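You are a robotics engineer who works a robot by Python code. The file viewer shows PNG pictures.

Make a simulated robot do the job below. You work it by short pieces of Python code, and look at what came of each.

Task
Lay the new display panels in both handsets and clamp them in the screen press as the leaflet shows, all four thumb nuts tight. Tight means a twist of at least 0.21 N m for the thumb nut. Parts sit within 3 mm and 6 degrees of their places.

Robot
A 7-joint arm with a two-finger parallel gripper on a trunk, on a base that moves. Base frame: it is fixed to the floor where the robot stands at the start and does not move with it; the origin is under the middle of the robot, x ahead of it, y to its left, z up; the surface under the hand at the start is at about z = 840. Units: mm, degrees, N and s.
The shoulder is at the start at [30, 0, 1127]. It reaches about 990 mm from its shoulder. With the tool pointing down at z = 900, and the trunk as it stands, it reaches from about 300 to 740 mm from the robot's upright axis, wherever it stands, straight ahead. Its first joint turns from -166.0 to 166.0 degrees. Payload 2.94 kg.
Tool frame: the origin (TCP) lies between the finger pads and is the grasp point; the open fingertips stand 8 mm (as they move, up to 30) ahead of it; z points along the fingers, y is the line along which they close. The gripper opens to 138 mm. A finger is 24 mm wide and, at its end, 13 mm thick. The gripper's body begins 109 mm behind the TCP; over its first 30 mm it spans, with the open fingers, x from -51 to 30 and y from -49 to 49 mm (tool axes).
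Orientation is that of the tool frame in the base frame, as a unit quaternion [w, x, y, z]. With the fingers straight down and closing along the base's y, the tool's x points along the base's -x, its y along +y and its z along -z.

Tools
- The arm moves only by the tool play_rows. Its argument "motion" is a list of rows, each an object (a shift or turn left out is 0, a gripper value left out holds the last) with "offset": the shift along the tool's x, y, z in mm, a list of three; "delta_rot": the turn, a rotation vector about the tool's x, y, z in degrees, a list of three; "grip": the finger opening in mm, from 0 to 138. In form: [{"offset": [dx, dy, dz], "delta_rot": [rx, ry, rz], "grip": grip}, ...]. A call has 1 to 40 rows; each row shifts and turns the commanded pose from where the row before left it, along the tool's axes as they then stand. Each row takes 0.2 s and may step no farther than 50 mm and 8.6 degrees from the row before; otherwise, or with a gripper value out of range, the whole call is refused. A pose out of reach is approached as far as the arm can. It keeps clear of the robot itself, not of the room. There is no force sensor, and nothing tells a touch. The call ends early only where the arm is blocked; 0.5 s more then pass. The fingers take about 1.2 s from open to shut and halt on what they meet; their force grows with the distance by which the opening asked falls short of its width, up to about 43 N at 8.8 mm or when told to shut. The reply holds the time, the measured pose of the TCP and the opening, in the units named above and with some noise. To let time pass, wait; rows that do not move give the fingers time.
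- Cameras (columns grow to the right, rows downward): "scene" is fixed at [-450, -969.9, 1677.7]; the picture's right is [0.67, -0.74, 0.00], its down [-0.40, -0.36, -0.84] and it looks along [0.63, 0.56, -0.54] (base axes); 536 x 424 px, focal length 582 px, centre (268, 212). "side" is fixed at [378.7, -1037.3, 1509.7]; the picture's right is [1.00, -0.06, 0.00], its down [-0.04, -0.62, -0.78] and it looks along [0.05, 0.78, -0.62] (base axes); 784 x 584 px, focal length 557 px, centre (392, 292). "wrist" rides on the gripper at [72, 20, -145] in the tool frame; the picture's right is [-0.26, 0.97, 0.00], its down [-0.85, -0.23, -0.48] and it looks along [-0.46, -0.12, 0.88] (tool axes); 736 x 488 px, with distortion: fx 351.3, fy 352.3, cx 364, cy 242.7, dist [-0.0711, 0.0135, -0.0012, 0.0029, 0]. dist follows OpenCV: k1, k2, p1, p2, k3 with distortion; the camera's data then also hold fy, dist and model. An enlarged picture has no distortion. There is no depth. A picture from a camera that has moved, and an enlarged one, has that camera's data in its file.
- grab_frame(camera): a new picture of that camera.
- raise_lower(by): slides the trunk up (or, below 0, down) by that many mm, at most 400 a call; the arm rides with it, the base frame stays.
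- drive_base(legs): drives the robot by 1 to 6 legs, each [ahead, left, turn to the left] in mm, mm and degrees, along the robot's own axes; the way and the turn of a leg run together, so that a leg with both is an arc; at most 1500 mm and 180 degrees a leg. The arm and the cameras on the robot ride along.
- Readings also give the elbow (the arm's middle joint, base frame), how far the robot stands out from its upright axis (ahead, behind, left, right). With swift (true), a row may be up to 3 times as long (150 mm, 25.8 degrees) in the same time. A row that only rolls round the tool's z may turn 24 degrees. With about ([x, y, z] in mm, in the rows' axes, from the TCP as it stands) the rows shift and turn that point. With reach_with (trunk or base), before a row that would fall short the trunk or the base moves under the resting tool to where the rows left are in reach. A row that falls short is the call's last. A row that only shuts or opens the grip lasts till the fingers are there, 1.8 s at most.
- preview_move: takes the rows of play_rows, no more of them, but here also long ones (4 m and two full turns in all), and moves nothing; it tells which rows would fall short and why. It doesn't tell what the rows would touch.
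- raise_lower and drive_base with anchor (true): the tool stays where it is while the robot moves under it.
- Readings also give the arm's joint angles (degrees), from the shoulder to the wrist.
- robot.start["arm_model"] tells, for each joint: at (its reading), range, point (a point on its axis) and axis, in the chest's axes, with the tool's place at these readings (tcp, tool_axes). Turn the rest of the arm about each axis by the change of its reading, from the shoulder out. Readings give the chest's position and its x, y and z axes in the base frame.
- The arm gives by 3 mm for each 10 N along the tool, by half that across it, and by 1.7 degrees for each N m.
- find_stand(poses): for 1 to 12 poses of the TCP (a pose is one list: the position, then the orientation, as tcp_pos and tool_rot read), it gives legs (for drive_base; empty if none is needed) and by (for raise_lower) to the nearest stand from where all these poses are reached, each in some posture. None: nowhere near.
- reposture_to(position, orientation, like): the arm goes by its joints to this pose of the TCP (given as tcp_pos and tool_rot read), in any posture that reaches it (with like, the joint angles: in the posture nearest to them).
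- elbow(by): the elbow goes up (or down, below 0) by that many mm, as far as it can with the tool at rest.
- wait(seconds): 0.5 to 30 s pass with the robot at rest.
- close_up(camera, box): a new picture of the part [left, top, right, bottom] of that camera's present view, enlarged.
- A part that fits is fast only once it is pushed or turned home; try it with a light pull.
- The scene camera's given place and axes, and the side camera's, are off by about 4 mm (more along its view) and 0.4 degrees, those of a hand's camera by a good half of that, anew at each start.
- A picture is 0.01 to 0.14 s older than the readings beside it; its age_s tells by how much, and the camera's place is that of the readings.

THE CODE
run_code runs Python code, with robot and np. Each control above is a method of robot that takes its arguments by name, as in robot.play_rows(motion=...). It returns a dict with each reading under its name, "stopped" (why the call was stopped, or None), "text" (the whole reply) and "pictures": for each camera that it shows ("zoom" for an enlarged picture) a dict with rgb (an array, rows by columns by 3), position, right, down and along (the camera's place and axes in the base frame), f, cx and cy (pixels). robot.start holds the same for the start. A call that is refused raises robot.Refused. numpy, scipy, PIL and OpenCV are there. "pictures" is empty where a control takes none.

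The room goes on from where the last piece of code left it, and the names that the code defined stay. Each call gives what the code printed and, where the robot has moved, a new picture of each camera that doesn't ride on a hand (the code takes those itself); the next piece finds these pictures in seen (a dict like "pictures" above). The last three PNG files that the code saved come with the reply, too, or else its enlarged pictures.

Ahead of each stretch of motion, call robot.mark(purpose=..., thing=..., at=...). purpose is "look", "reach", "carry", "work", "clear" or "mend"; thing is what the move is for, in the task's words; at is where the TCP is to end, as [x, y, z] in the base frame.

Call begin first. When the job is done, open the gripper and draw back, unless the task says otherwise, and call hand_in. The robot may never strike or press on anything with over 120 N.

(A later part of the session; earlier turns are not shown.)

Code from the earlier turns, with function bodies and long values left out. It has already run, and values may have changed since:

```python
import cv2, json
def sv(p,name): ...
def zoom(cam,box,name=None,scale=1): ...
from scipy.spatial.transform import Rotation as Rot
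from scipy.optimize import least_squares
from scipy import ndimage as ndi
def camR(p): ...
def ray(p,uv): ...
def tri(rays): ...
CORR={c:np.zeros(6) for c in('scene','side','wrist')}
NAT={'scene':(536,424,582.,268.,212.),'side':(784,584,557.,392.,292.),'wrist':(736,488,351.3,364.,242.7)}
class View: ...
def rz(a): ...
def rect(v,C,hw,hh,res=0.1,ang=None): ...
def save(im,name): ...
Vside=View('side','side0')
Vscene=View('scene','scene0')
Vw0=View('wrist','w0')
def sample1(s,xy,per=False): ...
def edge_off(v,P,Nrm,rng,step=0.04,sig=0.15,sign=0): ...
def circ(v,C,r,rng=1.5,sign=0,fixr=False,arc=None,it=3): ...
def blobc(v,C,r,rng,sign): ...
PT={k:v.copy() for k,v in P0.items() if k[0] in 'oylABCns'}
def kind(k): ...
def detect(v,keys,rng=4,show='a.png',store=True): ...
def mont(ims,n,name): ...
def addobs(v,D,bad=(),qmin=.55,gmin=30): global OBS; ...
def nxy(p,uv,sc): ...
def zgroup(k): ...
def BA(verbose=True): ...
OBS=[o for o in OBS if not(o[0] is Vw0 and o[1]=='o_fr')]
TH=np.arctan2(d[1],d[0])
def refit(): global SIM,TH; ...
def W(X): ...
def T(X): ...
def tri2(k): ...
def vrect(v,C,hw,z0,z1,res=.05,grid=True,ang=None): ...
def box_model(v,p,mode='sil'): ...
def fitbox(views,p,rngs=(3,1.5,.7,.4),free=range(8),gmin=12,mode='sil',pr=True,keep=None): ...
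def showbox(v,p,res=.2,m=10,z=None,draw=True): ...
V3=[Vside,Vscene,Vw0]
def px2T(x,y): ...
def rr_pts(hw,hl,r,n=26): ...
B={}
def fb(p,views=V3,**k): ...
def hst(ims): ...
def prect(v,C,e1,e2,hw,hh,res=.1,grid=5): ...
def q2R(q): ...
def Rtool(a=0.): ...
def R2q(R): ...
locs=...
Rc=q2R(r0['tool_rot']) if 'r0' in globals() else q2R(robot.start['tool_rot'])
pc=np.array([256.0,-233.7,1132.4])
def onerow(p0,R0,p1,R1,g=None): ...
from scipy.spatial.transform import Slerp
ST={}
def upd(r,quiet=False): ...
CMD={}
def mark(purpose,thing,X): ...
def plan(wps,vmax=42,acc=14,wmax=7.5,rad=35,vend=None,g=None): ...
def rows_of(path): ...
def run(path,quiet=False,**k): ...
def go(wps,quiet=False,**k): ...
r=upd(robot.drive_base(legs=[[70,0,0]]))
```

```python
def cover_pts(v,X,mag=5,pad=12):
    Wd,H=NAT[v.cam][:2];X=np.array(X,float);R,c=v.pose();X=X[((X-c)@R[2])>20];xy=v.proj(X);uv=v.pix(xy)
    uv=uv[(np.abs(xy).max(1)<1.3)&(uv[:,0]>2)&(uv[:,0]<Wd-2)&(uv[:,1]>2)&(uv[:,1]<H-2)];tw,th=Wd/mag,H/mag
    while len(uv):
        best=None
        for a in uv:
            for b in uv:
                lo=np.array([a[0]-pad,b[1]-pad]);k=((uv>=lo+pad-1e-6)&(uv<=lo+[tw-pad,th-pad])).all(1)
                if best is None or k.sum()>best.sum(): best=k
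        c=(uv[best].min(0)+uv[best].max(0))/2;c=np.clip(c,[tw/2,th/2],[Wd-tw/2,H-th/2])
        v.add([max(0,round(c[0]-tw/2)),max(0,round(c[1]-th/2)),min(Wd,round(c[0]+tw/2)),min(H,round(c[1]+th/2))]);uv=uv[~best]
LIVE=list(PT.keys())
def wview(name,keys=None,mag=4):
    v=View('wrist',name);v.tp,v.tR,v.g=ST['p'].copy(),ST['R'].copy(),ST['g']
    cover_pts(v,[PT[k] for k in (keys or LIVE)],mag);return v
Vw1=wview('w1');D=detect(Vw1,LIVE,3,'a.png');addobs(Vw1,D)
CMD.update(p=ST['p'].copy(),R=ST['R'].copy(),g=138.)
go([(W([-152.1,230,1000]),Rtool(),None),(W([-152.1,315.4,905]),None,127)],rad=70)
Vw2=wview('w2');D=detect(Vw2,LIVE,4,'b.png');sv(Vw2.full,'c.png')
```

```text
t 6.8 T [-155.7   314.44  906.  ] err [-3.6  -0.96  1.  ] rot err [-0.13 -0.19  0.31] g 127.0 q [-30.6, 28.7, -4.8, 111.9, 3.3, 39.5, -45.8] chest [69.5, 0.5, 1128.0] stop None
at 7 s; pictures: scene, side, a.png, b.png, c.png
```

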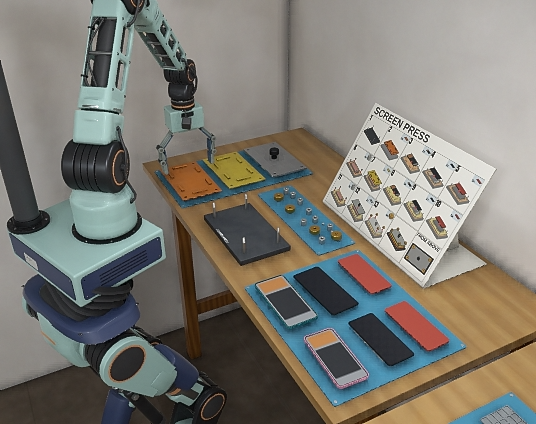

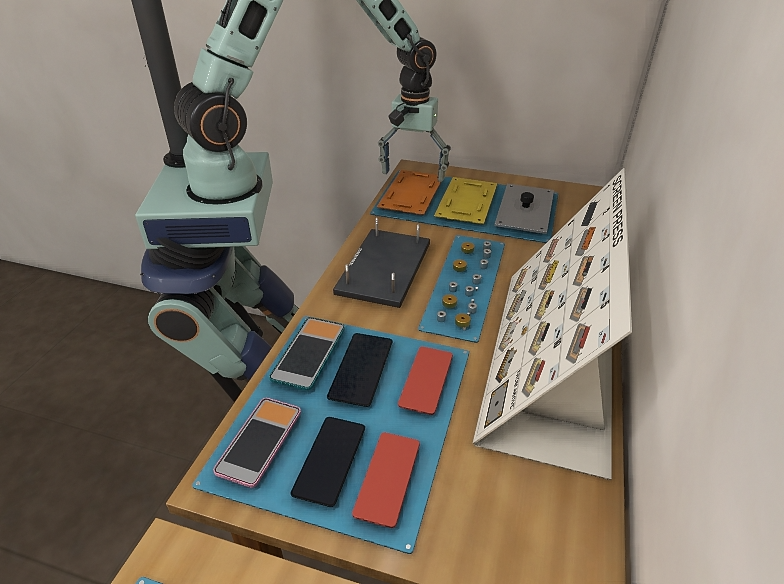

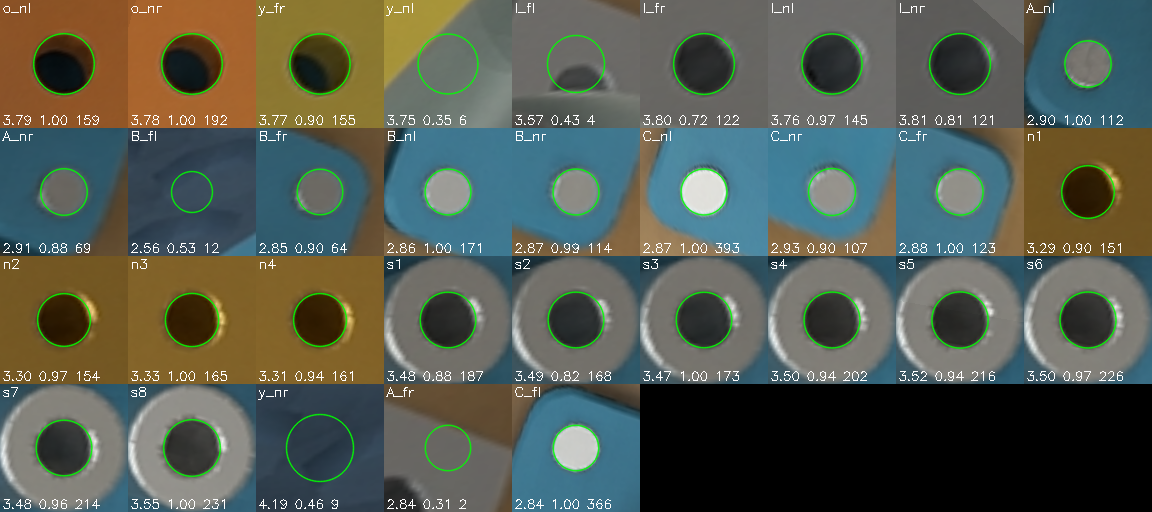

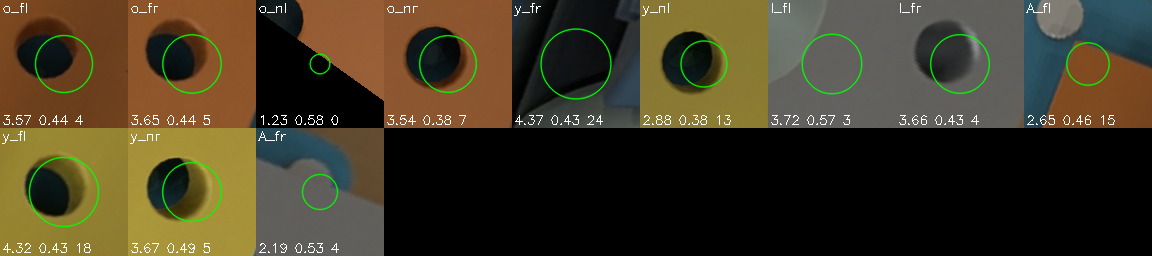

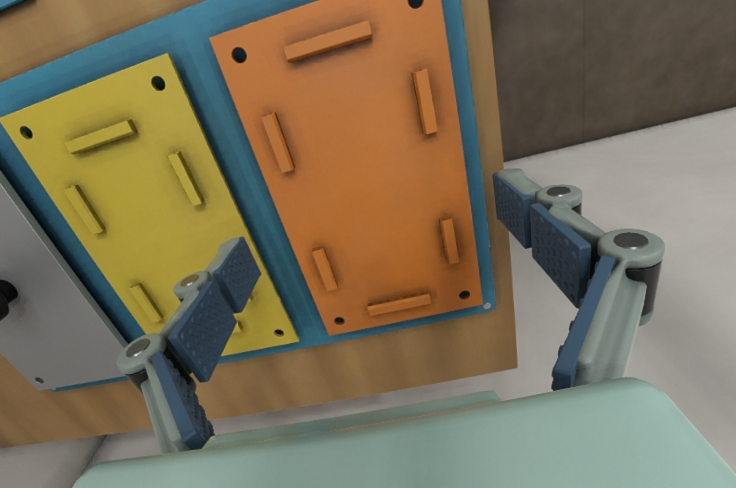

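```python
def blobc(v,C,r,rng,sign):
    res=.12;hw=r+rng+1.5;im=rect(v,C,hw,hw,res,0).astype(np.float32)[...,0]
    gx=ndi.gaussian_filter(im,1.3,order=(0,1));gy=ndi.gaussian_filter(im,1.3,order=(1,0));m=np.hypot(gx,gy);gx/=m+1.0;gy/=m+1.0
    n=int((r+.6)/res);yy,xx=np.mgrid[-n:n+1,-n:n+1]*res;rr=np.hypot(xx,yy)+1e-9;w=np.exp(-.5*((rr-r)/.15)**2)
    o=sign*(cv2.filter2D(gx,-1,(w*xx/rr).astype(np.float32))+cv2.filter2D(gy,-1,(w*yy/rr).astype(np.float32)))
    yy,xx=(np.mgrid[:im.shape[0],:im.shape[1]]+.5)*res-hw
    o[np.hypot(xx,yy)>rng]=-1e9;i=np.unravel_index(o.argmax(),o.shape)
    return np.array(C,float)+[xx[i],-yy[i],0]
def kind(k):
    if k[0] in 'ABC': return 2.9,-1
    if k[0] in 'oyl': return 3.77,1
    if k[0]=='n': return 3.3,1
    if k[0]=='s': return 3.5,1
    if k[0]=='t': return 2.0,-1
D=detect(Vw2,LIVE,6,'b.png');addobs(Vw2,D,gmin=20);BA();print(refit())
for k in('o_fl','o_fr','o_nl','o_nr'): print(T(PT[k]))
```

```text
scene [ 0.26 -0.26  0.29] [0.36 0.26 5.6 ] +- [0.01 0.07 0.05] [1.66 1.47 1.91]
side [ 0.17  0.11 -0.06] [-1.77 -5.1   0.83] +- [0.01 0.06 0.05] [1.64 1.49 1.82]
wrist [ 0.11  0.16 -0.05] [-1.76 -3.54 -3.07] +- [0.04 0.05 0.08] [0.58 0.9  1.54]
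side0 34 rms 0.035 max 0.12 n4 [0. 0. 0.] [0. 0. 0.]
scene0 33 rms 0.039 max 0.16 n4 [0. 0. 0.] [0. 0. 0.]
w0 26 rms 0.039 max 0.19 n4 [0.01 0.03 0.01] [-0.21 -0.2   0.82]
w1 27 rms 0.033 max 0.13 n4 [-0.01  0.05 -0.03] [ 0.24  0.27 -1.05]
w2 7 rms 0.023 max 0.05 o_fr [ 0.01 -0.07  0.01] [-0.07 -0.15  0.21]
{'l': np.float64(858.01), 'mat': np.float64(844.77), 'n': np.float64(860.33), 'o': np.float64(855.16), 's': np.float64(857.9), 'y': np.float64(855.13)} sd pt [0.71 0.72 1.76]
(np.float64(-20.596290985723723), np.float64(0.9937428115937812), array([ 532.36, -147.92,  844.77]), np.float64(0.08265831615028674))
[-198.2   405.59  851.51]
[-106.09  405.52  851.5 ]
[-198.22  225.28  851.51]
[-106.06  225.22  851.52]
at 7 s; pictures: b.png
```

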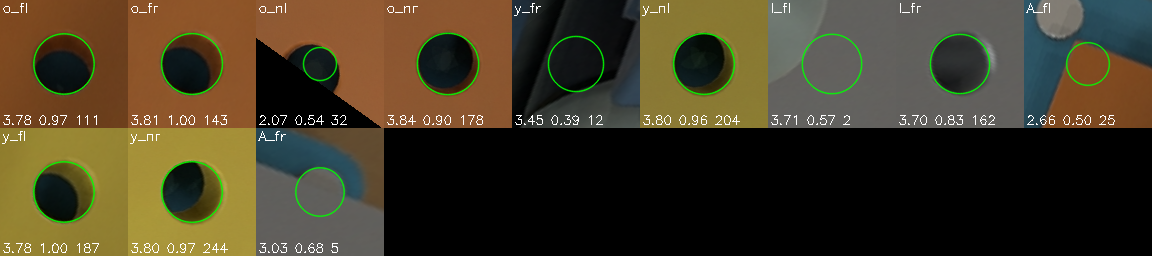

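```python
def pnp(v,obs=None,pr=True,prior=(.5,3)):
    obs=[(o[1],o[2]) for o in OBS if o[0] is v] if obs is None else obs
    X=np.array([PT[k] if isinstance(k,str) else k for k,_ in obs]);xy=np.array([x for _,x in obs]);dist=np.linalg.norm(X-v.c0,axis=1)[:,None]
    f=lambda d:np.r_[((v.proj(X,None,d)-xy)*dist/.06).ravel(),d/np.r_[[np.radians(prior[0])]*3,[prior[1]]*3]]
    s=least_squares(f,v.d,loss='soft_l1',f_scale=2,x_scale='jac');v.d=s.x
    if pr: print(v.name,'pnp n',len(X),'rms %.3f'%(np.sqrt(np.mean(s.fun[:-6]**2))*.06),'d',np.degrees(s.x[:3]),s.x[3:],'world shift',rz(TH).T@v.R0.T@s.x[3:])
for v in(Vw0,Vw1,Vw2): pnp(v)
def fixed(X,mag=6):
    vs=[View('side','side'),View('scene','scene')]
    for v in vs: v.cover(X,mag)
    return vs
def toolpts(L): return np.array(L,float)@ST['R'].T+ST['p']
F2=fixed(toolpts([[x,y,z] for x in(-16,16) for y in(-90,90) for z in(-85,22)]))
Vw2.coverbox([110,230,270,400],4);Vw2.coverbox([490,160,680,310],4)
def fingerpic(vs,x=14.5,hw=95,res=.15,zc=-25,hh=50):
    return np.vstack([prect(v,toolpts([x,0,zc]),-ST['R'][:,1],-ST['R'][:,2],hw,hh,res) for v in vs])
save(fingerpic([F2[0],Vw2]),'a.png');save(fingerpic([F2[1]]),'b.png')
```

```text
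w0 pnp n 26 rms 0.037 d [0.01 0.03 0.02] [-0.25 -0.23  0.85] world shift [ 0.23 -0.23 -0.85]
w1 pnp n 27 rms 0.033 d [-0.    0.05 -0.03] [ 0.25  0.3  -1.07] world shift [-0.27  0.22  1.08]
w2 pnp n 7 rms 0.017 d [ 0.01 -0.07  0.  ] [-0.04 -0.17  0.25] world shift [ 0.03 -0.04 -0.3 ]
at 7 s; pictures: a.png, b.png
```

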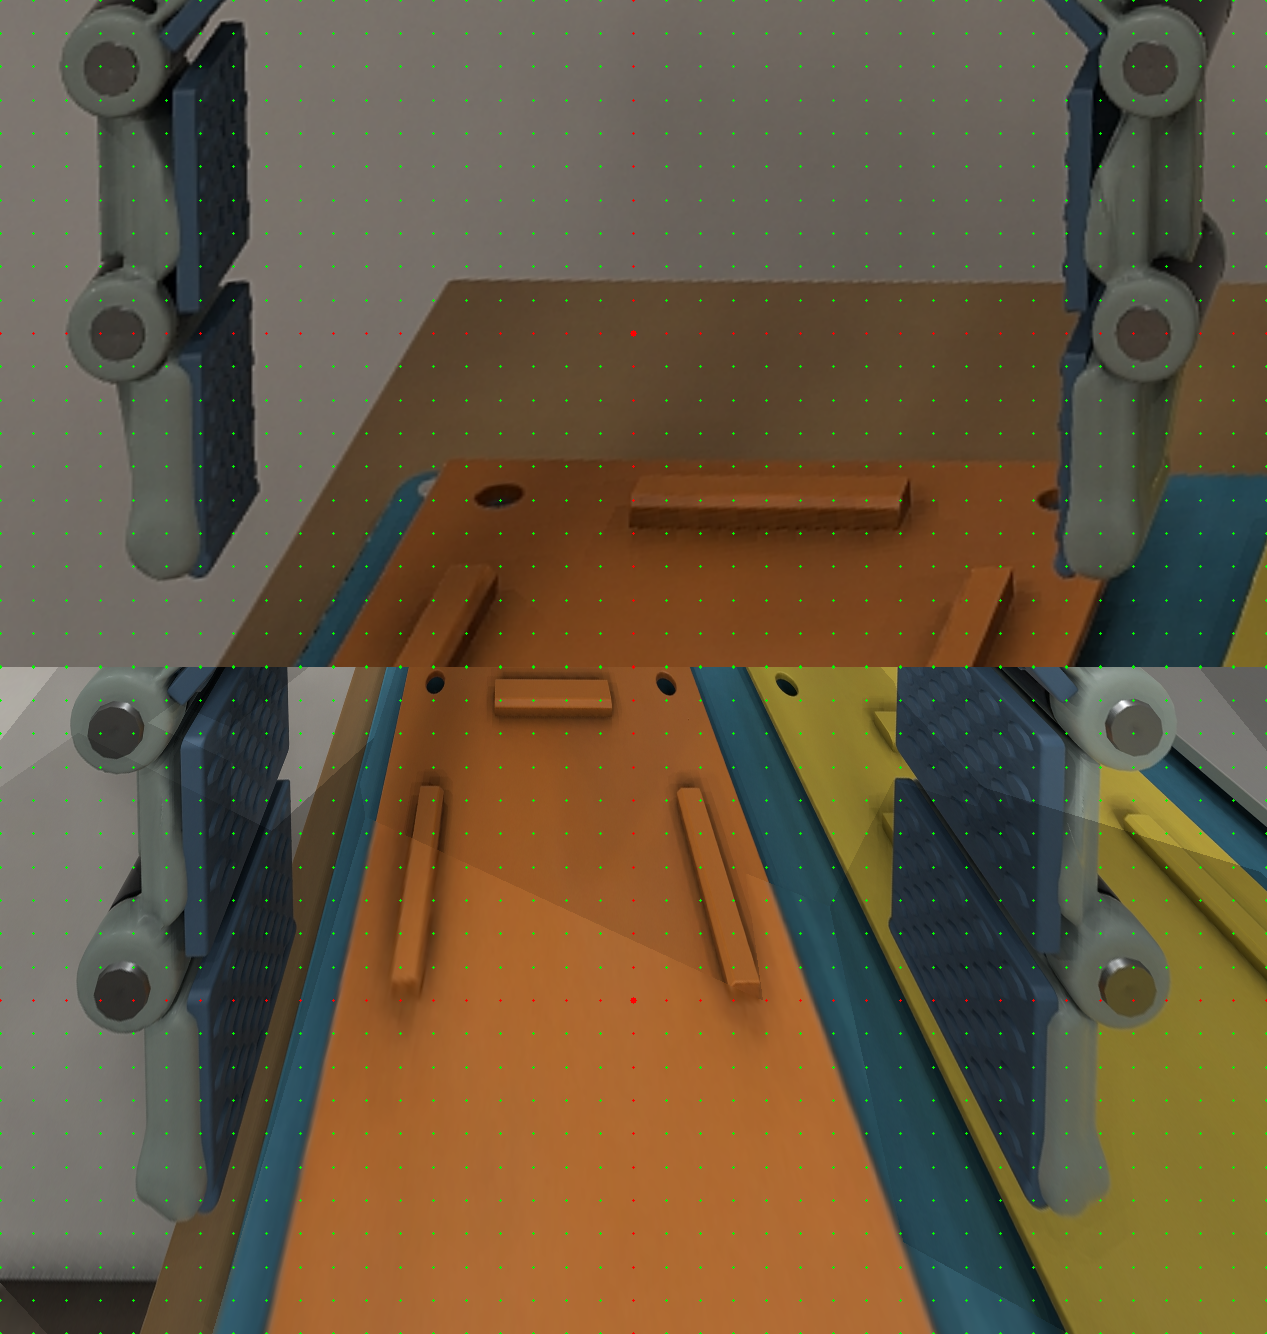

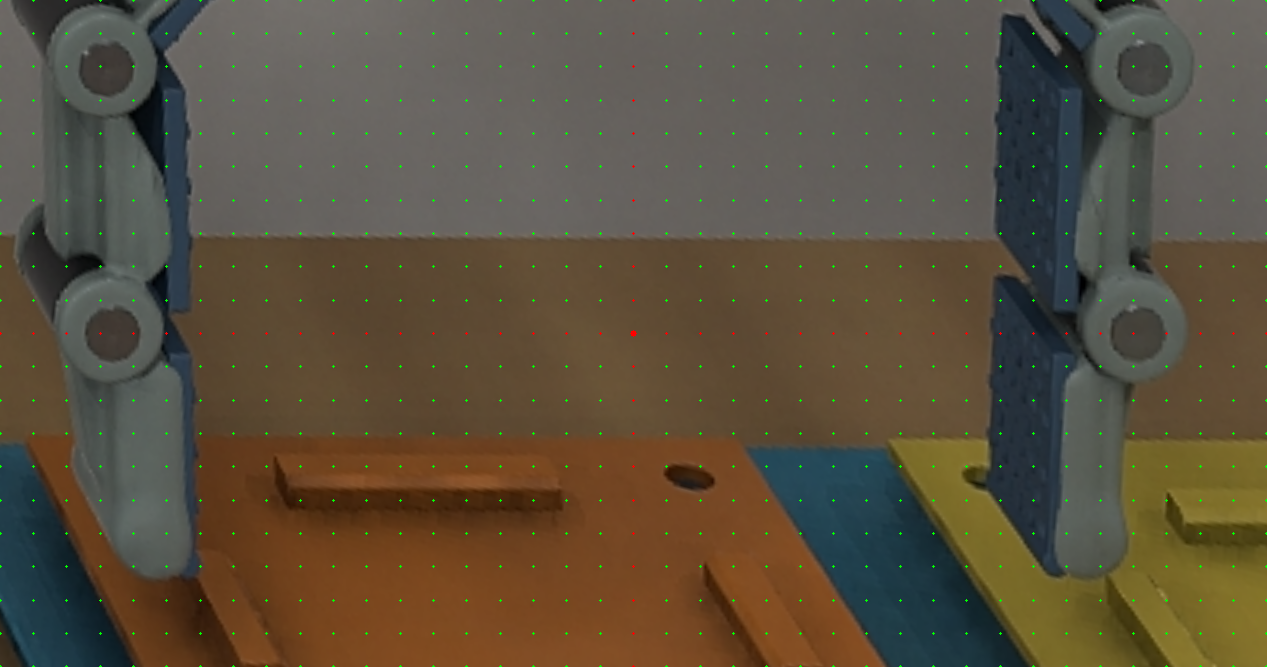

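```python
def circ3(v,C,e1,e2,r,rng=1.,sign=0,it=3,srch=0):
    C=np.array(C,float);a=np.linspace(0,2*np.pi,72,endpoint=False);N2=np.c_[np.cos(a),np.sin(a)];Nn=N2@np.array([e1,e2])
    if srch:
        res=.1;hw=r+srch+1.5;im=prect(v,C,e1,e2,hw,hw,res,0).astype(np.float32).mean(2)
        gx=ndi.gaussian_filter(im,1.5,order=(0,1));gy=ndi.gaussian_filter(im,1.5,order=(1,0));m=np.hypot(gx,gy);gx/=m+1.0;gy/=m+1.0
        n=int((r+.6)/res);yy,xx=np.mgrid[-n:n+1,-n:n+1]*res;rr=np.hypot(xx,yy)+1e-9;w=np.exp(-.5*((rr-r)/.15)**2)
        o=cv2.filter2D(gx,-1,(w*xx/rr).astype(np.float32))+cv2.filter2D(gy,-1,(w*yy/rr).astype(np.float32));o=np.abs(o) if sign==0 else o*sign
        yy,xx=(np.mgrid[:im.shape[0],:im.shape[1]]+.5)*res-hw;o[np.hypot(xx,yy)>srch]=-1e9;i=np.unravel_index(o.argmax(),o.shape);C=C+xx[i]*e1-yy[i]*e2
    for i in range(it):
        o,g=edge_off(v,C+r*Nn,Nn,rng if i==0 else .5,sign=sign)
        s=least_squares(lambda p:np.r_[o-N2@p[:2]-p[2],1e-4*p],np.zeros(3),loss='cauchy',f_scale=.15);C=C+s.x[0]*e1+s.x[1]*e2;r+=s.x[2]
    return C,r,np.mean(np.abs(s.fun[:-3])<.2),np.median(g)
def rivets(vs,tp,tR,guess,x=14.5,show='a.png',srch=3):
    ims=[];out=[]
    for (y,z) in guess:
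        rays=[]
        for v in vs:
            C,r,q,g=circ3(v,tp+tR@[x,y,z],-tR[:,1],-tR[:,2],4.0,.6,sign=1 if v.cam!='wrist' else 0,srch=srch)
            im=prect(v,C,-tR[:,1],-tR[:,2],8,8,.125,0);cv2.circle(im,(64*16-8,64*16-8),int(abs(r)*8*16),(0,255,0),1,cv2.LINE_AA,4);cv2.putText(im,'%.2f %.2f %d'%(r,q,g),(2,124),0,.42,(255,255,255),1);ims.append(im)
            rays.append(v.ray(v.proj(C)))
        out.append(rays)
    if show: mont(ims,len(vs)*2,show)
    return out
RV2=rivets(F2+[Vw2],ST['p'],ST['R'],[(78,-65),(-77,-65),(77,-25),(-76,-25)])
for rays in RV2:
    for sel in(rays[:2],rays): X,e=tri(sel);print(ST['R'].T@(X-ST['p']),np.round(e,2),end='   ')
    print()
R,c=Vw2.pose();print('cam in tool',ST['R'].T@(c-ST['p']))
```

```text
[ 13.38  78.7  -64.12] [0.03 0.03]   [ 13.67  78.67 -64.19] [0.11 0.1  0.13]   
[ 13.08 -77.25 -64.  ] [0.06 0.06]   [ 13.08 -77.25 -64.  ] [0.06 0.05 0.01]   
[ 13.34  77.75 -24.31] [0.04 0.04]   [ 13.7   77.72 -24.43] [0.11 0.13 0.13]   
[ 13.08 -76.21 -24.2 ] [0.06 0.06]   [ 13.14 -76.21 -24.23] [0.07 0.06 0.01]   
cam in tool [  75.55   18.33 -147.52]
at 7 s; pictures: a.png
```

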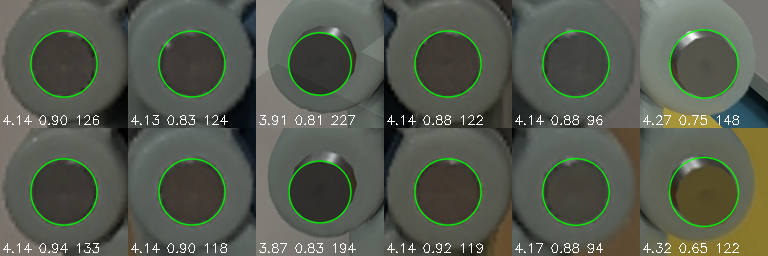

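```python
import inspect
def BA(verbose=True,sd_pos=.8,sd_ang=.08):
    views=list({id(o[0]):o[0] for o in OBS}.values());wv=[v for v in views if v.cam=='wrist']
    keys=sorted({o[1] for o in OBS});groups=sorted({zgroup(k) for k in keys});cams=['scene','side','wrist']
    x0=np.r_[np.concatenate([CORR[c] for c in cams]),np.concatenate([v.d for v in wv]),np.concatenate([PT[k] for k in keys]),[np.mean([PT[k][2] for k in keys if zgroup(k)==g]) for g in groups]]
    ki={k:i for i,k in enumerate(keys)};gi=np.array([groups.index(zgroup(k)) for k in keys])
    by=[(v,np.array([ki[o[1]] for o in OBS if o[0] is v]),np.array([o[2] for o in OBS if o[0] is v]),np.array([o[3] for o in OBS if o[0] is v])) for v in views]
    def un(x):
        c={n:x[6*i:6*i+6] for i,n in enumerate(cams)};d={id(v):x[18+6*i:24+6*i] for i,v in enumerate(wv)}
        n=18+6*len(wv);return c,d,x[n:n+3*len(keys)].reshape(-1,3),x[n+3*len(keys):]
    def f(x,parts=False):
        c,d,X,zg=un(x);r=[];pp=[]
        for v,i,xy,sg in by:
            dist=np.linalg.norm(X[i]-v.c0,axis=1)
            e=(v.proj(X[i],c[v.cam],d.get(id(v),np.zeros(6)))-xy)*dist[:,None];pp.append(e)
            e=e/sg[:,None]*2;e=np.sign(e)*np.sqrt(2*4*(np.sqrt(1+e*e/4)-1));r.append(e.ravel())
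        if parts: return pp
        for n in cams: r.append(c[n]/((1 if n!='wrist' else .6)*np.r_[[np.radians(.35)]*3,4,4,5]))
        for v in wv: r.append(d[id(v)]/np.r_[[np.radians(sd_ang)]*3,[sd_pos]*3])
        r.append((X[:,2]-zg[gi])/.04)
        r.append([(np.mean([np.linalg.norm(X[ki[a+'_f'+b]]-X[ki[a+'_n'+b]]) for a in 'oyl' for b in 'lr'])-180)/.01])
        return np.concatenate(r)
    s=least_squares(f,x0,x_scale='jac');c,d,X,zg=un(s.x)
    for n in cams: CORR[n]=c[n].copy()
    for v in wv: v.d=d[id(v)].copy()
    for k in keys: PT[k]=X[ki[k]].copy()
    if verbose:
        for i,n in enumerate(cams): print(n,np.degrees(CORR[n][:3]),CORR[n][3:])
        for (v,i,_,_),e in zip(by,f(s.x,True)): print(v.name,len(i),'rms %.3f max %.2f'%(np.sqrt((e**2).mean()),np.abs(e).max()),np.degrees(v.d[:3]),rz(TH).T@v.R0.T@v.d[3:])
        print(dict(zip(groups,np.round(zg,2))))
BA();print(refit())
def rivets_xy(vs,tp,tR,guess,x=13.4,show='a.png',srch=3):
    RV=rivets(vs,tp,tR,guess,x,show,srch);return [tri(r[:2]) for r in RV]
o=rivets_xy(F2,ST['p'],ST['R'],[(78,-65),(-77,-65),(77,-25),(-76,-25)],show=None)
for X,e in o: print(ST['R'].T@(X-ST['p']),T(X),np.round(e,2))
R,c=Vw2.pose();print('cam in tool',ST['R'].T@(c-ST['p']),'T(tcp)',T(ST['p']))
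```

```text
scene [ 0.26 -0.24  0.3 ] [2.02 1.75 0.62]
side [ 0.17  0.13 -0.05] [-0.3  -2.59 -3.6 ]
wrist [ 0.1   0.15 -0.04] [-2.84 -2.84 -1.81]
side0 34 rms 0.031 max 0.12 [0. 0. 0.] [0. 0. 0.]
scene0 33 rms 0.038 max 0.17 [0. 0. 0.] [0. 0. 0.]
w0 26 rms 0.035 max 0.19 [0.01 0.04 0.02] [-0.15 -0.26 -0.47]
w1 27 rms 0.031 max 0.14 [ 0.    0.06 -0.03] [-0.32  0.29  1.48]
w2 7 rms 0.014 max 0.03 [ 0.   -0.08  0.  ] [ 0.41  0.02 -1.05]
{'l': np.float64(855.68), 'mat': np.float64(842.39), 'n': np.float64(858.02), 'o': np.float64(852.78), 's': np.float64(855.58), 'y': np.float64(852.76)}
(np.float64(-20.610930006696602), np.float64(0.9983774077902295), array([ 534.6 , -148.98,  842.39]), np.float64(0.04179712542907055))
[ 12.09  77.22 -62.27] [-228.83  305.66  966.92] [0.03 0.03]
[ 11.85 -79.46 -62.19] [-71.9  306.32 967.35] [0.06 0.06]
[ 12.05  76.26 -22.28] [-227.75  305.6   926.87] [0.04 0.04]
[ 11.83 -78.42 -22.2 ] [-72.82 306.24 927.29] [0.06 0.06]
cam in tool [  74.59   16.6  -145.98] T(tcp) [-151.32  317.83  904.77]
at 7 s; pictures: none, as the robot has not moved
```

```python
LK,Y0,ZE=70.,32.5,30.0
def ext(g): return ZE-LK+np.sqrt(LK**2-(g/2+14.85-Y0)**2)
print([round(ext(g),1) for g in(138,127,116,75,63,28,16)])
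CMD.update(p=ST['p'].copy(),R=ST['R'].copy())
OFF=np.zeros(3)   # seen TCP minus commanded TCP, base frame
LOG=[]
def here(vs=None,show='c.png',srch=3,setoff=True):
    global OFF
    g=ST['g'];y=g/2+14.85;z=ext(g)-37.4;tp=CMD['p']+OFF;tR=ST['R']
    if vs is None: vs=fixed(np.array([[13.4,s*(y+8),zz] for s in(1,-1) for zz in(z-48,z+42)])@tR.T+tp)
    o=rivets_xy(vs,tp,tR,[(y,z-40),(-y,z-40),(y-1,z),(-y+1,z)],show=show,srch=srch);X=np.array([a for a,_ in o])
    L=(X-tp)@tR;vp=tp+tR@[L[:,0].mean()-13.4,L[:,1].mean(),L[:,2].mean()+20-z]
    print('seen TCP',T(vp),'tip z %.2f'%(T(X[2:].mean(0))[2]-37.4),'seen-read',rz(TH).T@(vp-ST['p']),'half gaps %.2f %.2f'%((L[0,1]-L[1,1])/2,(L[2,1]-L[3,1])/2),'dz %.2f'%(L[2:,2].mean()-L[:2,2].mean()),'res %.2f'%max(max(e) for _,e in o),
      'yaw %.2f roll %.2f'%(np.degrees(np.arctan2(T(X[1::2].mean(0))[1]-T(X[::2].mean(0))[1],2*y)),np.degrees(np.arctan2(X[1::2,2].mean()-X[::2,2].mean(),2*y))))
    LOG.append((g,ST['p'].copy(),ST['R'].copy(),X))
    if setoff: OFF=vp-CMD['p']
    return vs
def C(X): return W(X)-OFF
here(F2)
def grip(g,quiet=False):
    r=robot.play_rows(motion=[{'grip':float(g)}]);CMD['g']=g;return upd(r,quiet)
mark('reach','orange tray',W([-152.15,315.42,864]))
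zt=846.5+ext(116)
go([(C([-152.15,315.42,885]),Rtool()),(C([-152.15,315.42,zt]),)],vmax=16,acc=8,rad=10)
F=here()
save(np.vstack([prect(v,W([-152.15,315.42-12,860]),rz(TH)[:,0],[0,0,1],95,28,.15) for v in F]),'a.png')
```

```text
[np.float64(7.6), np.float64(12.9), np.float64(17.2), np.float64(27.1), np.float64(28.6), np.float64(29.9), np.float64(29.3)]
seen TCP [-150.21  319.27  902.5 ] tip z 889.68 seen-read [ 1.1   1.44 -2.27] half gaps 78.34 77.34 dz 39.99 res 0.07 yaw 0.24 roll 0.16
t 8.0 T [-153.04  314.72  866.61] err [0.22 0.75 0.63] rot err [ 0.04  0.25 -0.32] g 127.0 q [-29.4, 33.0, -3.8, 113.1, 4.2, 34.1, -46.4] chest [69.6, 0.5, 1128.0] stop None
seen TCP [-152.55  315.98  863.52] tip z 850.67 seen-read [ 0.49  1.26 -3.08] half gaps 78.33 77.32 dz 39.98 res 0.03 yaw -0.27 roll -0.28
at 8 s; pictures: scene, side, c.png, a.png
```

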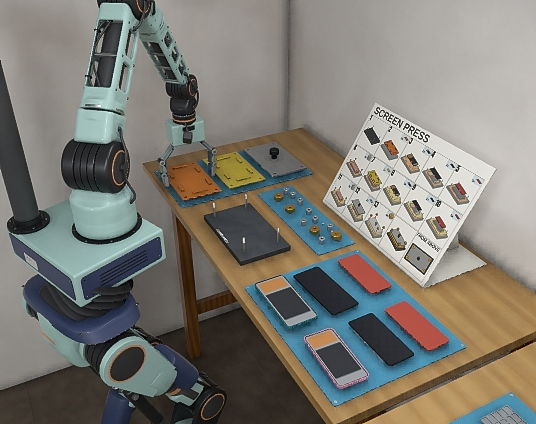

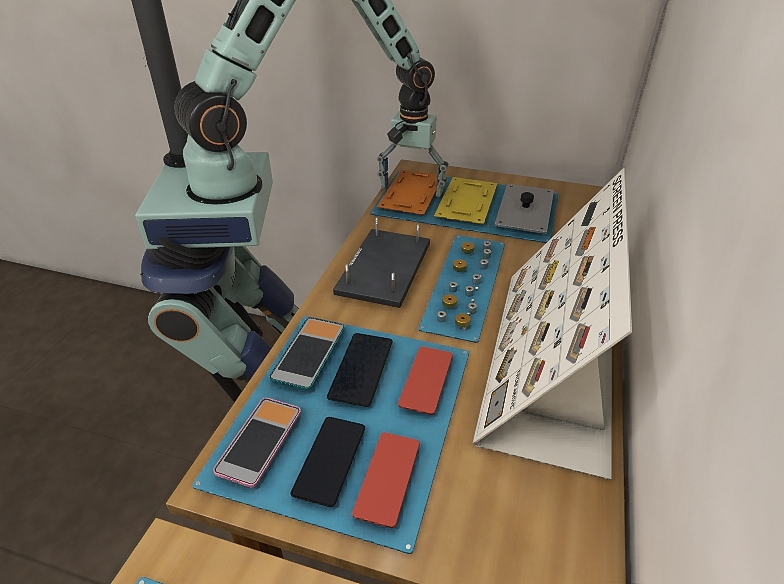

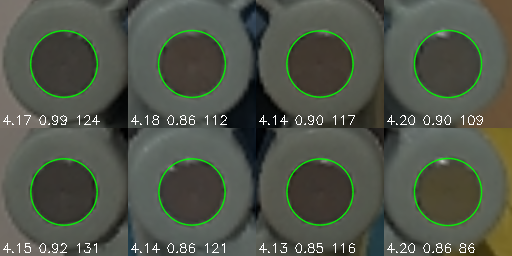

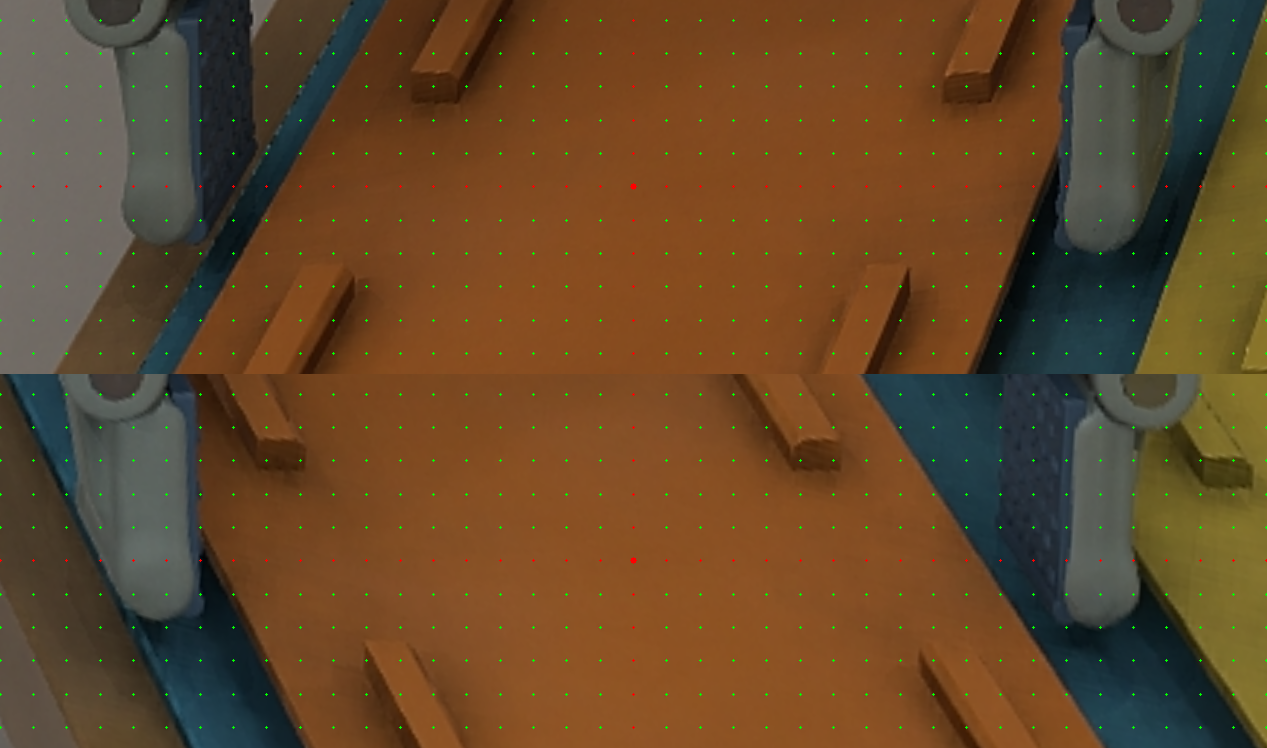

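```python
grip(109)
F=here(setoff=False)
save(np.vstack([prect(v,W([-152.15,315.42-12,860]),rz(TH)[:,0],[0,0,1],95,28,.15) for v in F]),'a.png')
```

```text
t 9.1 T [-153.01  314.94  867.01] err [0.24 0.97 1.03] rot err [ 0.13  0.19 -0.32] g 116.0 q [-29.5, 32.9, -3.9, 113.2, 4.2, 34.0, -46.3] chest [69.5, 0.5, 1128.0] stop None
seen TCP [-152.52  316.22  863.67] tip z 846.48 seen-read [ 0.5   1.27 -3.34] half gaps 72.47 71.48 dz 39.98 res 0.05 yaw -0.28 roll -0.11
at 9 s; pictures: scene, side, c.png, a.png
```

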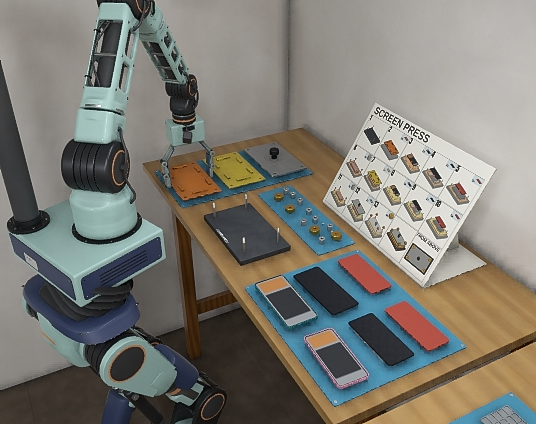

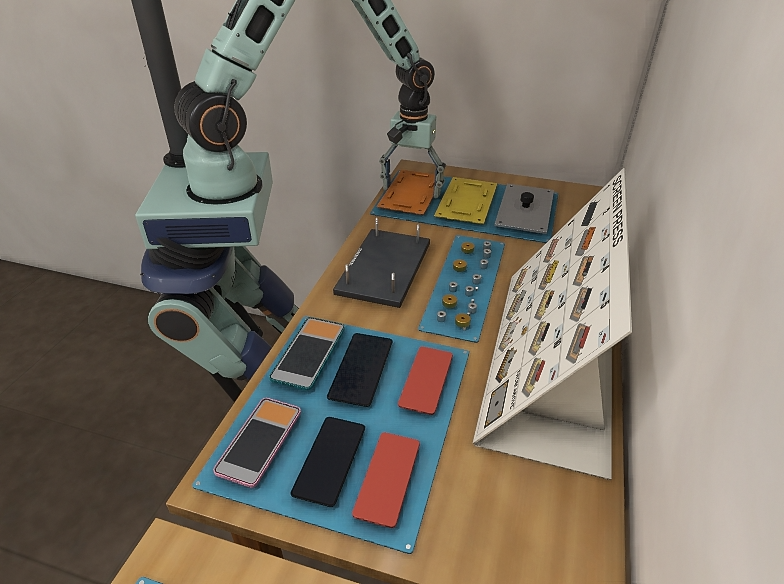

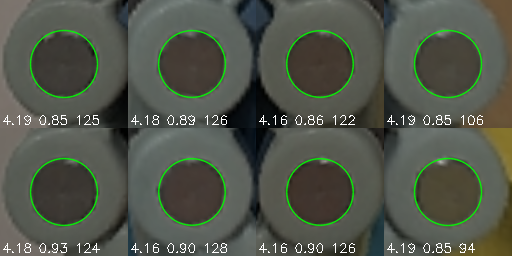

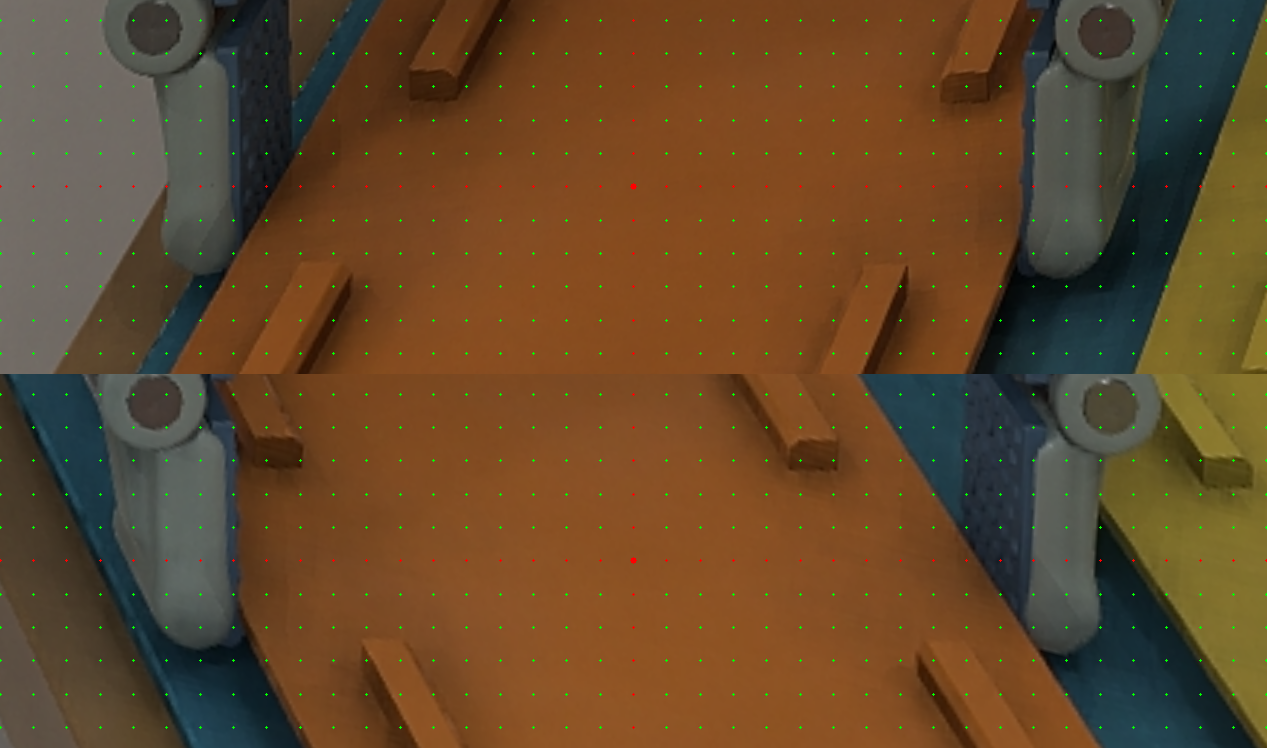

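```python
EX,EY,EZ=np.eye(3)
def tricirc(vs,X,r,sign,srch=1.5,rng=.5,ims=None,it=2,label=''):
    X=np.array(X,float)
    for i in range(it):
        rays=[];o=[]
        for v in vs:
            Cc,r2,q,g=circ3(v,X,EX,EY,r,rng,sign,srch=srch if i==0 else .6);rays.append(v.ray(v.proj(Cc)));o.append((v,Cc,r2,q,g))
        X,e=tri(rays)
    if ims is not None:
        for v,Cc,r2,q,g in o:
            im=prect(v,Cc,EX,EY,8,8,.125,0);cv2.circle(im,(64*16-8,64*16-8),int(abs(r2)*8*16),(0,255,0),1,cv2.LINE_AA,4);cv2.putText(im,'%.2f %.2f %d'%(r2,q,g),(2,124),0,.42,(255,255,255),1);cv2.putText(im,label,(2,12),0,.42,(255,255,255),1);ims.append(im)
    return X,e
def postline(v,X,z0,z1,r=3.):
    """middle of an upright rod's two outlines -> plane (point, normal)"""
    d=v.pose()[1]-X;d[2]=0;d/=np.linalg.norm(d);e=np.array([-d[1],d[0],0]);zs=np.linspace(z0,z1,40);P=np.c_[np.tile(X[:2],(40,1)),zs]
    a,ga=edge_off(v,P+r*e,np.tile(e,(40,1)),.9);b,gb=edge_off(v,P-r*e,np.tile(-e,(40,1)),.9)
    return e,e@X+(np.median(a)-np.median(b))/2,r+(np.median(a)+np.median(b))/2
POST={};ims=[]
for k,(u,v_) in {'fl':(-168,90),'fr':(-76,90),'nl':(-168,-90),'nr':(-76,-90)}.items():
    X=W([u,v_,897.4]);vs=[Vside,Vscene]+([Vw0] if k!='fl' else [])
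    L=[postline(v,X,X[2]-11,X[2]-3) for v in vs];xy=np.linalg.lstsq(np.array([l[0][:2] for l in L]),[l[1] for l in L],rcond=None)[0]
    X2,e=tricirc(vs,X,2.,0,1,.4,ims,label=k);print(k,T([*xy,X[2]]),[round(l[2],2) for l in L],T(X2),np.round(e,2))
mont(ims,6,'a.png')
for z in (852,852.5,853,853.5):
    a=[rect(v,W([-186,0,z]),6,34,.1).astype(np.float32).mean(2) for v in(Vside,Vscene)];print(z,np.corrcoef(a[0].ravel(),a[1].ravel())[0,1])
PC=np.array([-122.,0.])
mark('carry','orange tray',W([*PC,873]))
z0=T(CMD['p']+OFF)[2];DZ=z0-848.5
go([(C([-152.15,315.42,z0+30]),),(C([-147,260,915+DZ]),),(C([-122,30,915+DZ]),),(C([-122,0,903+DZ]),)],vmax=36,acc=10,rad=30)
```

```text
fl [-167.82   90.17  897.4 ] [np.float64(2.66), np.float64(2.54)] [-168.19   90.11  897.38] [0.01 0.01]
fr [-75.71  90.35 897.4 ] [np.float64(2.59), np.float64(2.52), np.float64(2.93)] [-76.    90.17 897.36] [0.03 0.05 0.04]
nl [-168.01  -89.96  897.4 ] [np.float64(2.71), np.float64(2.94), np.float64(2.95)] [-168.19  -90.1   897.35] [0.01 0.02 0.02]
nr [-75.86 -90.17 897.4 ] [np.float64(2.83), np.float64(2.59), np.float64(2.9)] [-76.04 -90.13 897.37] [0.01 0.04 0.03]
852 0.24292349744622443
852.5 0.6980402197031396
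853 0.8443040386622496
853.5 0.41272615681741825
t 12.3 T [-121.35   -1.14  919.4 ] err [ 1.35  0.87 -1.08] rot err [ 0.2   0.28 -0.32] g 116.0 q [7.4, 14.4, -12.3, 133.3, 6.0, 33.0, -93.4] chest [69.6, 0.5, 1128.0] stop None
at 12 s; pictures: scene, side, a.png
```

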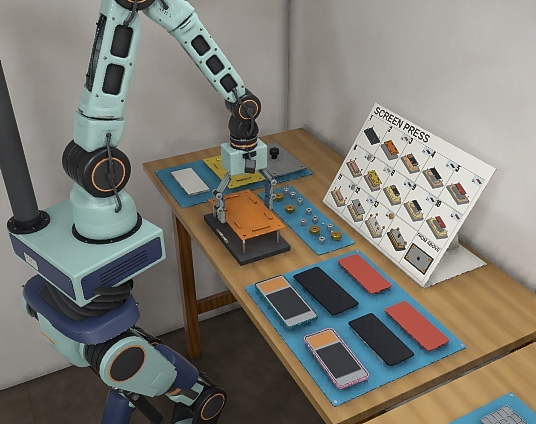

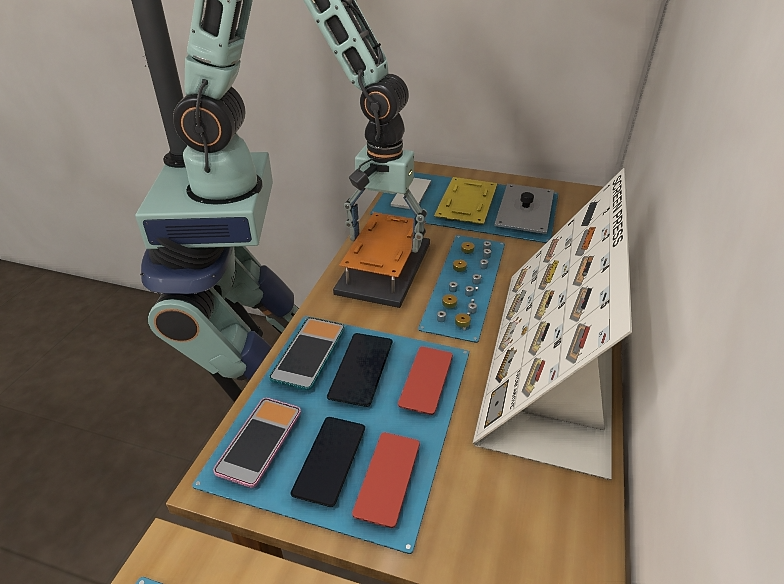

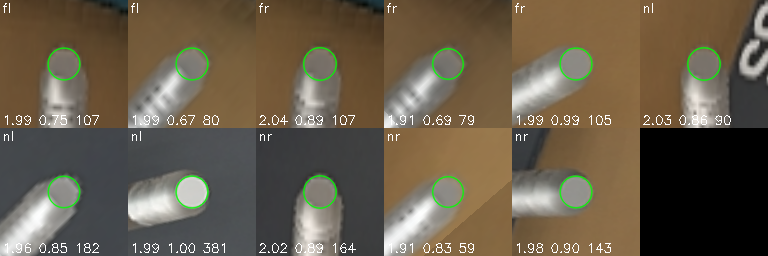

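```python
PC=np.array([-122.1,0.01]);HOLES={'fl':(-46.08,90.12),'fr':(46.08,90.12),'nl':(-46.08,-90.12),'nr':(46.08,-90.12)}
POST={k:np.r_[PC+h,897.37] for k,h in HOLES.items()}
def body(p,L): return W(np.asarray(L,float)@Rot.from_rotvec(np.radians(p[3:])).as_matrix().T+p[:3])
def plate(ztop,vs=None,c=None,srch=4,show='a.png'):
    p=np.r_[PC if c is None else c,ztop,0,0,0.];L=np.array([[*h,0] for h in HOLES.values()])
    if vs is None:
        vs=[View('side','side'),View('scene','scene')]
        for v in vs: cover_pts(v,body(p,L),6,10)
    for it in range(2):
        obs=[];ims=[]
        for v in vs:
            for k,l in zip(HOLES,L):
                Cc,r,q,g=circ3(v,body(p,l),EX,EY,3.77,.6,1,srch=srch if it==0 else 1);ok=q>.55 and g>25 and abs(r-3.75)<.2
                if ok: obs.append((v,l,v.proj(Cc)))
                im=prect(v,Cc,EX,EY,8,8,.125,0);cv2.circle(im,(64*16-8,64*16-8),int(abs(r)*8*16),(0,255,0) if ok else (255,0,0),1,cv2.LINE_AA,4);cv2.putText(im,'%.2f %.2f %d'%(r,q,g),(2,124),0,.42,(255,255,255),1);cv2.putText(im,k,(2,12),0,.42,(255,255,255),1);ims.append(im)
        f=lambda x:np.r_[np.concatenate([(v.proj(body(x,l))-xy)*np.linalg.norm(body(x,l)-v.c0) for v,l,xy in obs]),(x-p)*1e-3]
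        s=least_squares(f,p,loss='soft_l1',f_scale=.1);p=s.x
    mont(ims,8,show);print('plate: off',p[:2]-PC,'top z %.2f'%p[2],'rot',p[3:],'n',len(obs),'res %.2f'%np.abs(s.fun[:-6]).max())
    return p
pl=plate(905);F=here()
```

```text
plate: off [ 1.8 -1. ] top z 903.45 rot [ 0.03  0.29 -0.06] n 6 res 0.02
seen TCP [-120.25   -0.28  915.54] tip z 898.32 seen-read [ 1.1   0.86 -3.85] half gaps 72.47 71.48 dz 40.01 res 0.06 yaw -0.26 roll -0.23
at 12 s; pictures: a.png, c.png
```

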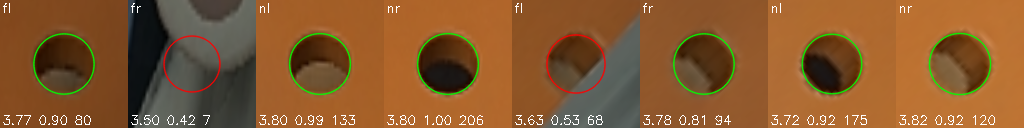

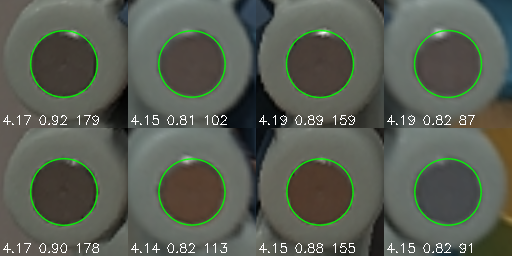

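```python
def rel(d,rot=(0,0,0)):
    """commanded pose shifted by d and turned by rot (deg), bench axes"""
    return CMD['p']+rz(TH)@np.array(d,float),Rot.from_rotvec(rz(TH)@np.radians(rot)).as_matrix()@CMD['R']
go([rel([-1.8,1.0,-1.8],[0,-.25,.05])],vmax=4,acc=3)
pl=plate(901.7)
```

```text
t 13.1 T [-123.58    0.8   916.29] err [ 0.93  1.81 -2.38] rot err [ 0.2   0.53 -0.37] g 116.0 q [7.2, 14.4, -12.2, 133.9, 6.0, 32.4, -93.2] chest [69.5, 0.5, 1128.0] stop None
plate: off [-1.05  0.48] top z 901.25 rot [ 0.01  0.26 -0.04] n 6 res 0.02
at 13 s; pictures: scene, side, a.png
```

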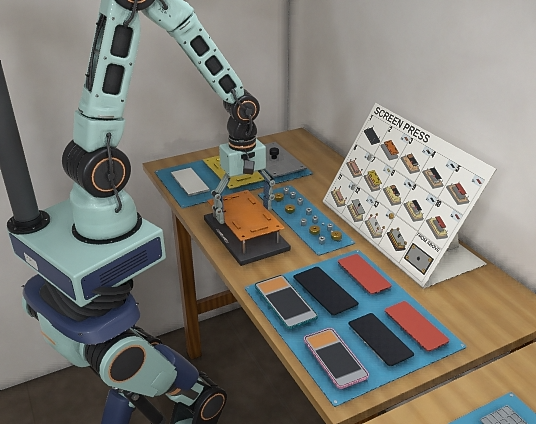

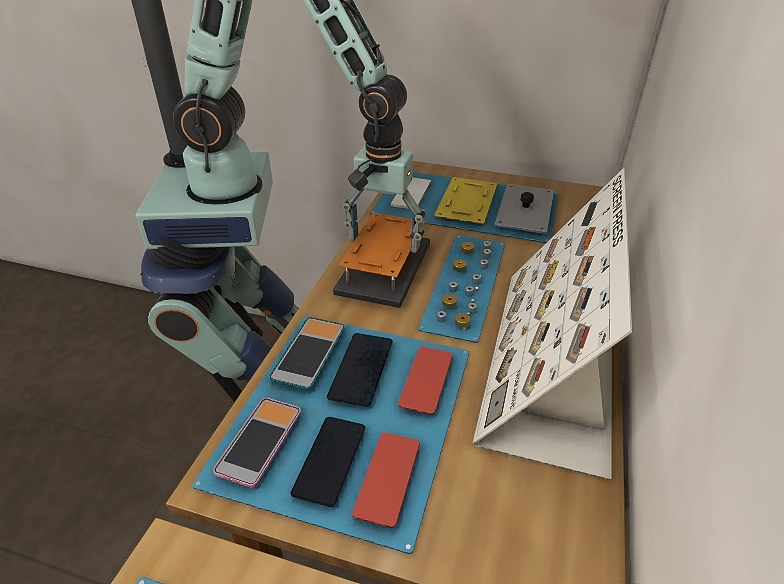

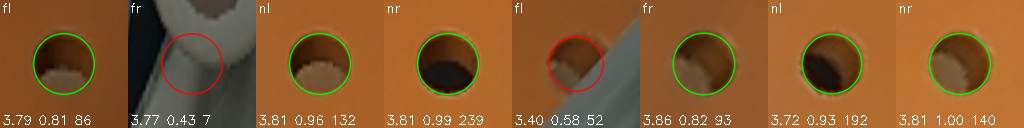

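```python
go([rel([.9,-.4,-1.5]),rel([.9,-.4,-42])],vmax=9,acc=2.5,rad=1)
pl=plate(859);F=here()
```

```text
t 15.2 T [-121.86   -1.22  874.52] err [ 1.75  0.19 -2.08] rot err [-0.04 -0.   -0.22] g 116.0 q [7.3, 20.8, -12.2, 135.0, 10.4, 24.8, -97.5] chest [69.7, 0.5, 1128.0] stop None
plate: off [-0.28 -0.44] top z 859.62 rot [-1.05 -0.06 -0.04] n 4 res 0.02
seen TCP [-122.35    0.11  872.44] tip z 855.31 seen-read [-0.49  1.33 -2.08] half gaps 72.36 71.37 dz 39.96 res 0.07 yaw -0.07 roll 0.16
at 15 s; pictures: scene, side, a.png, c.png
```

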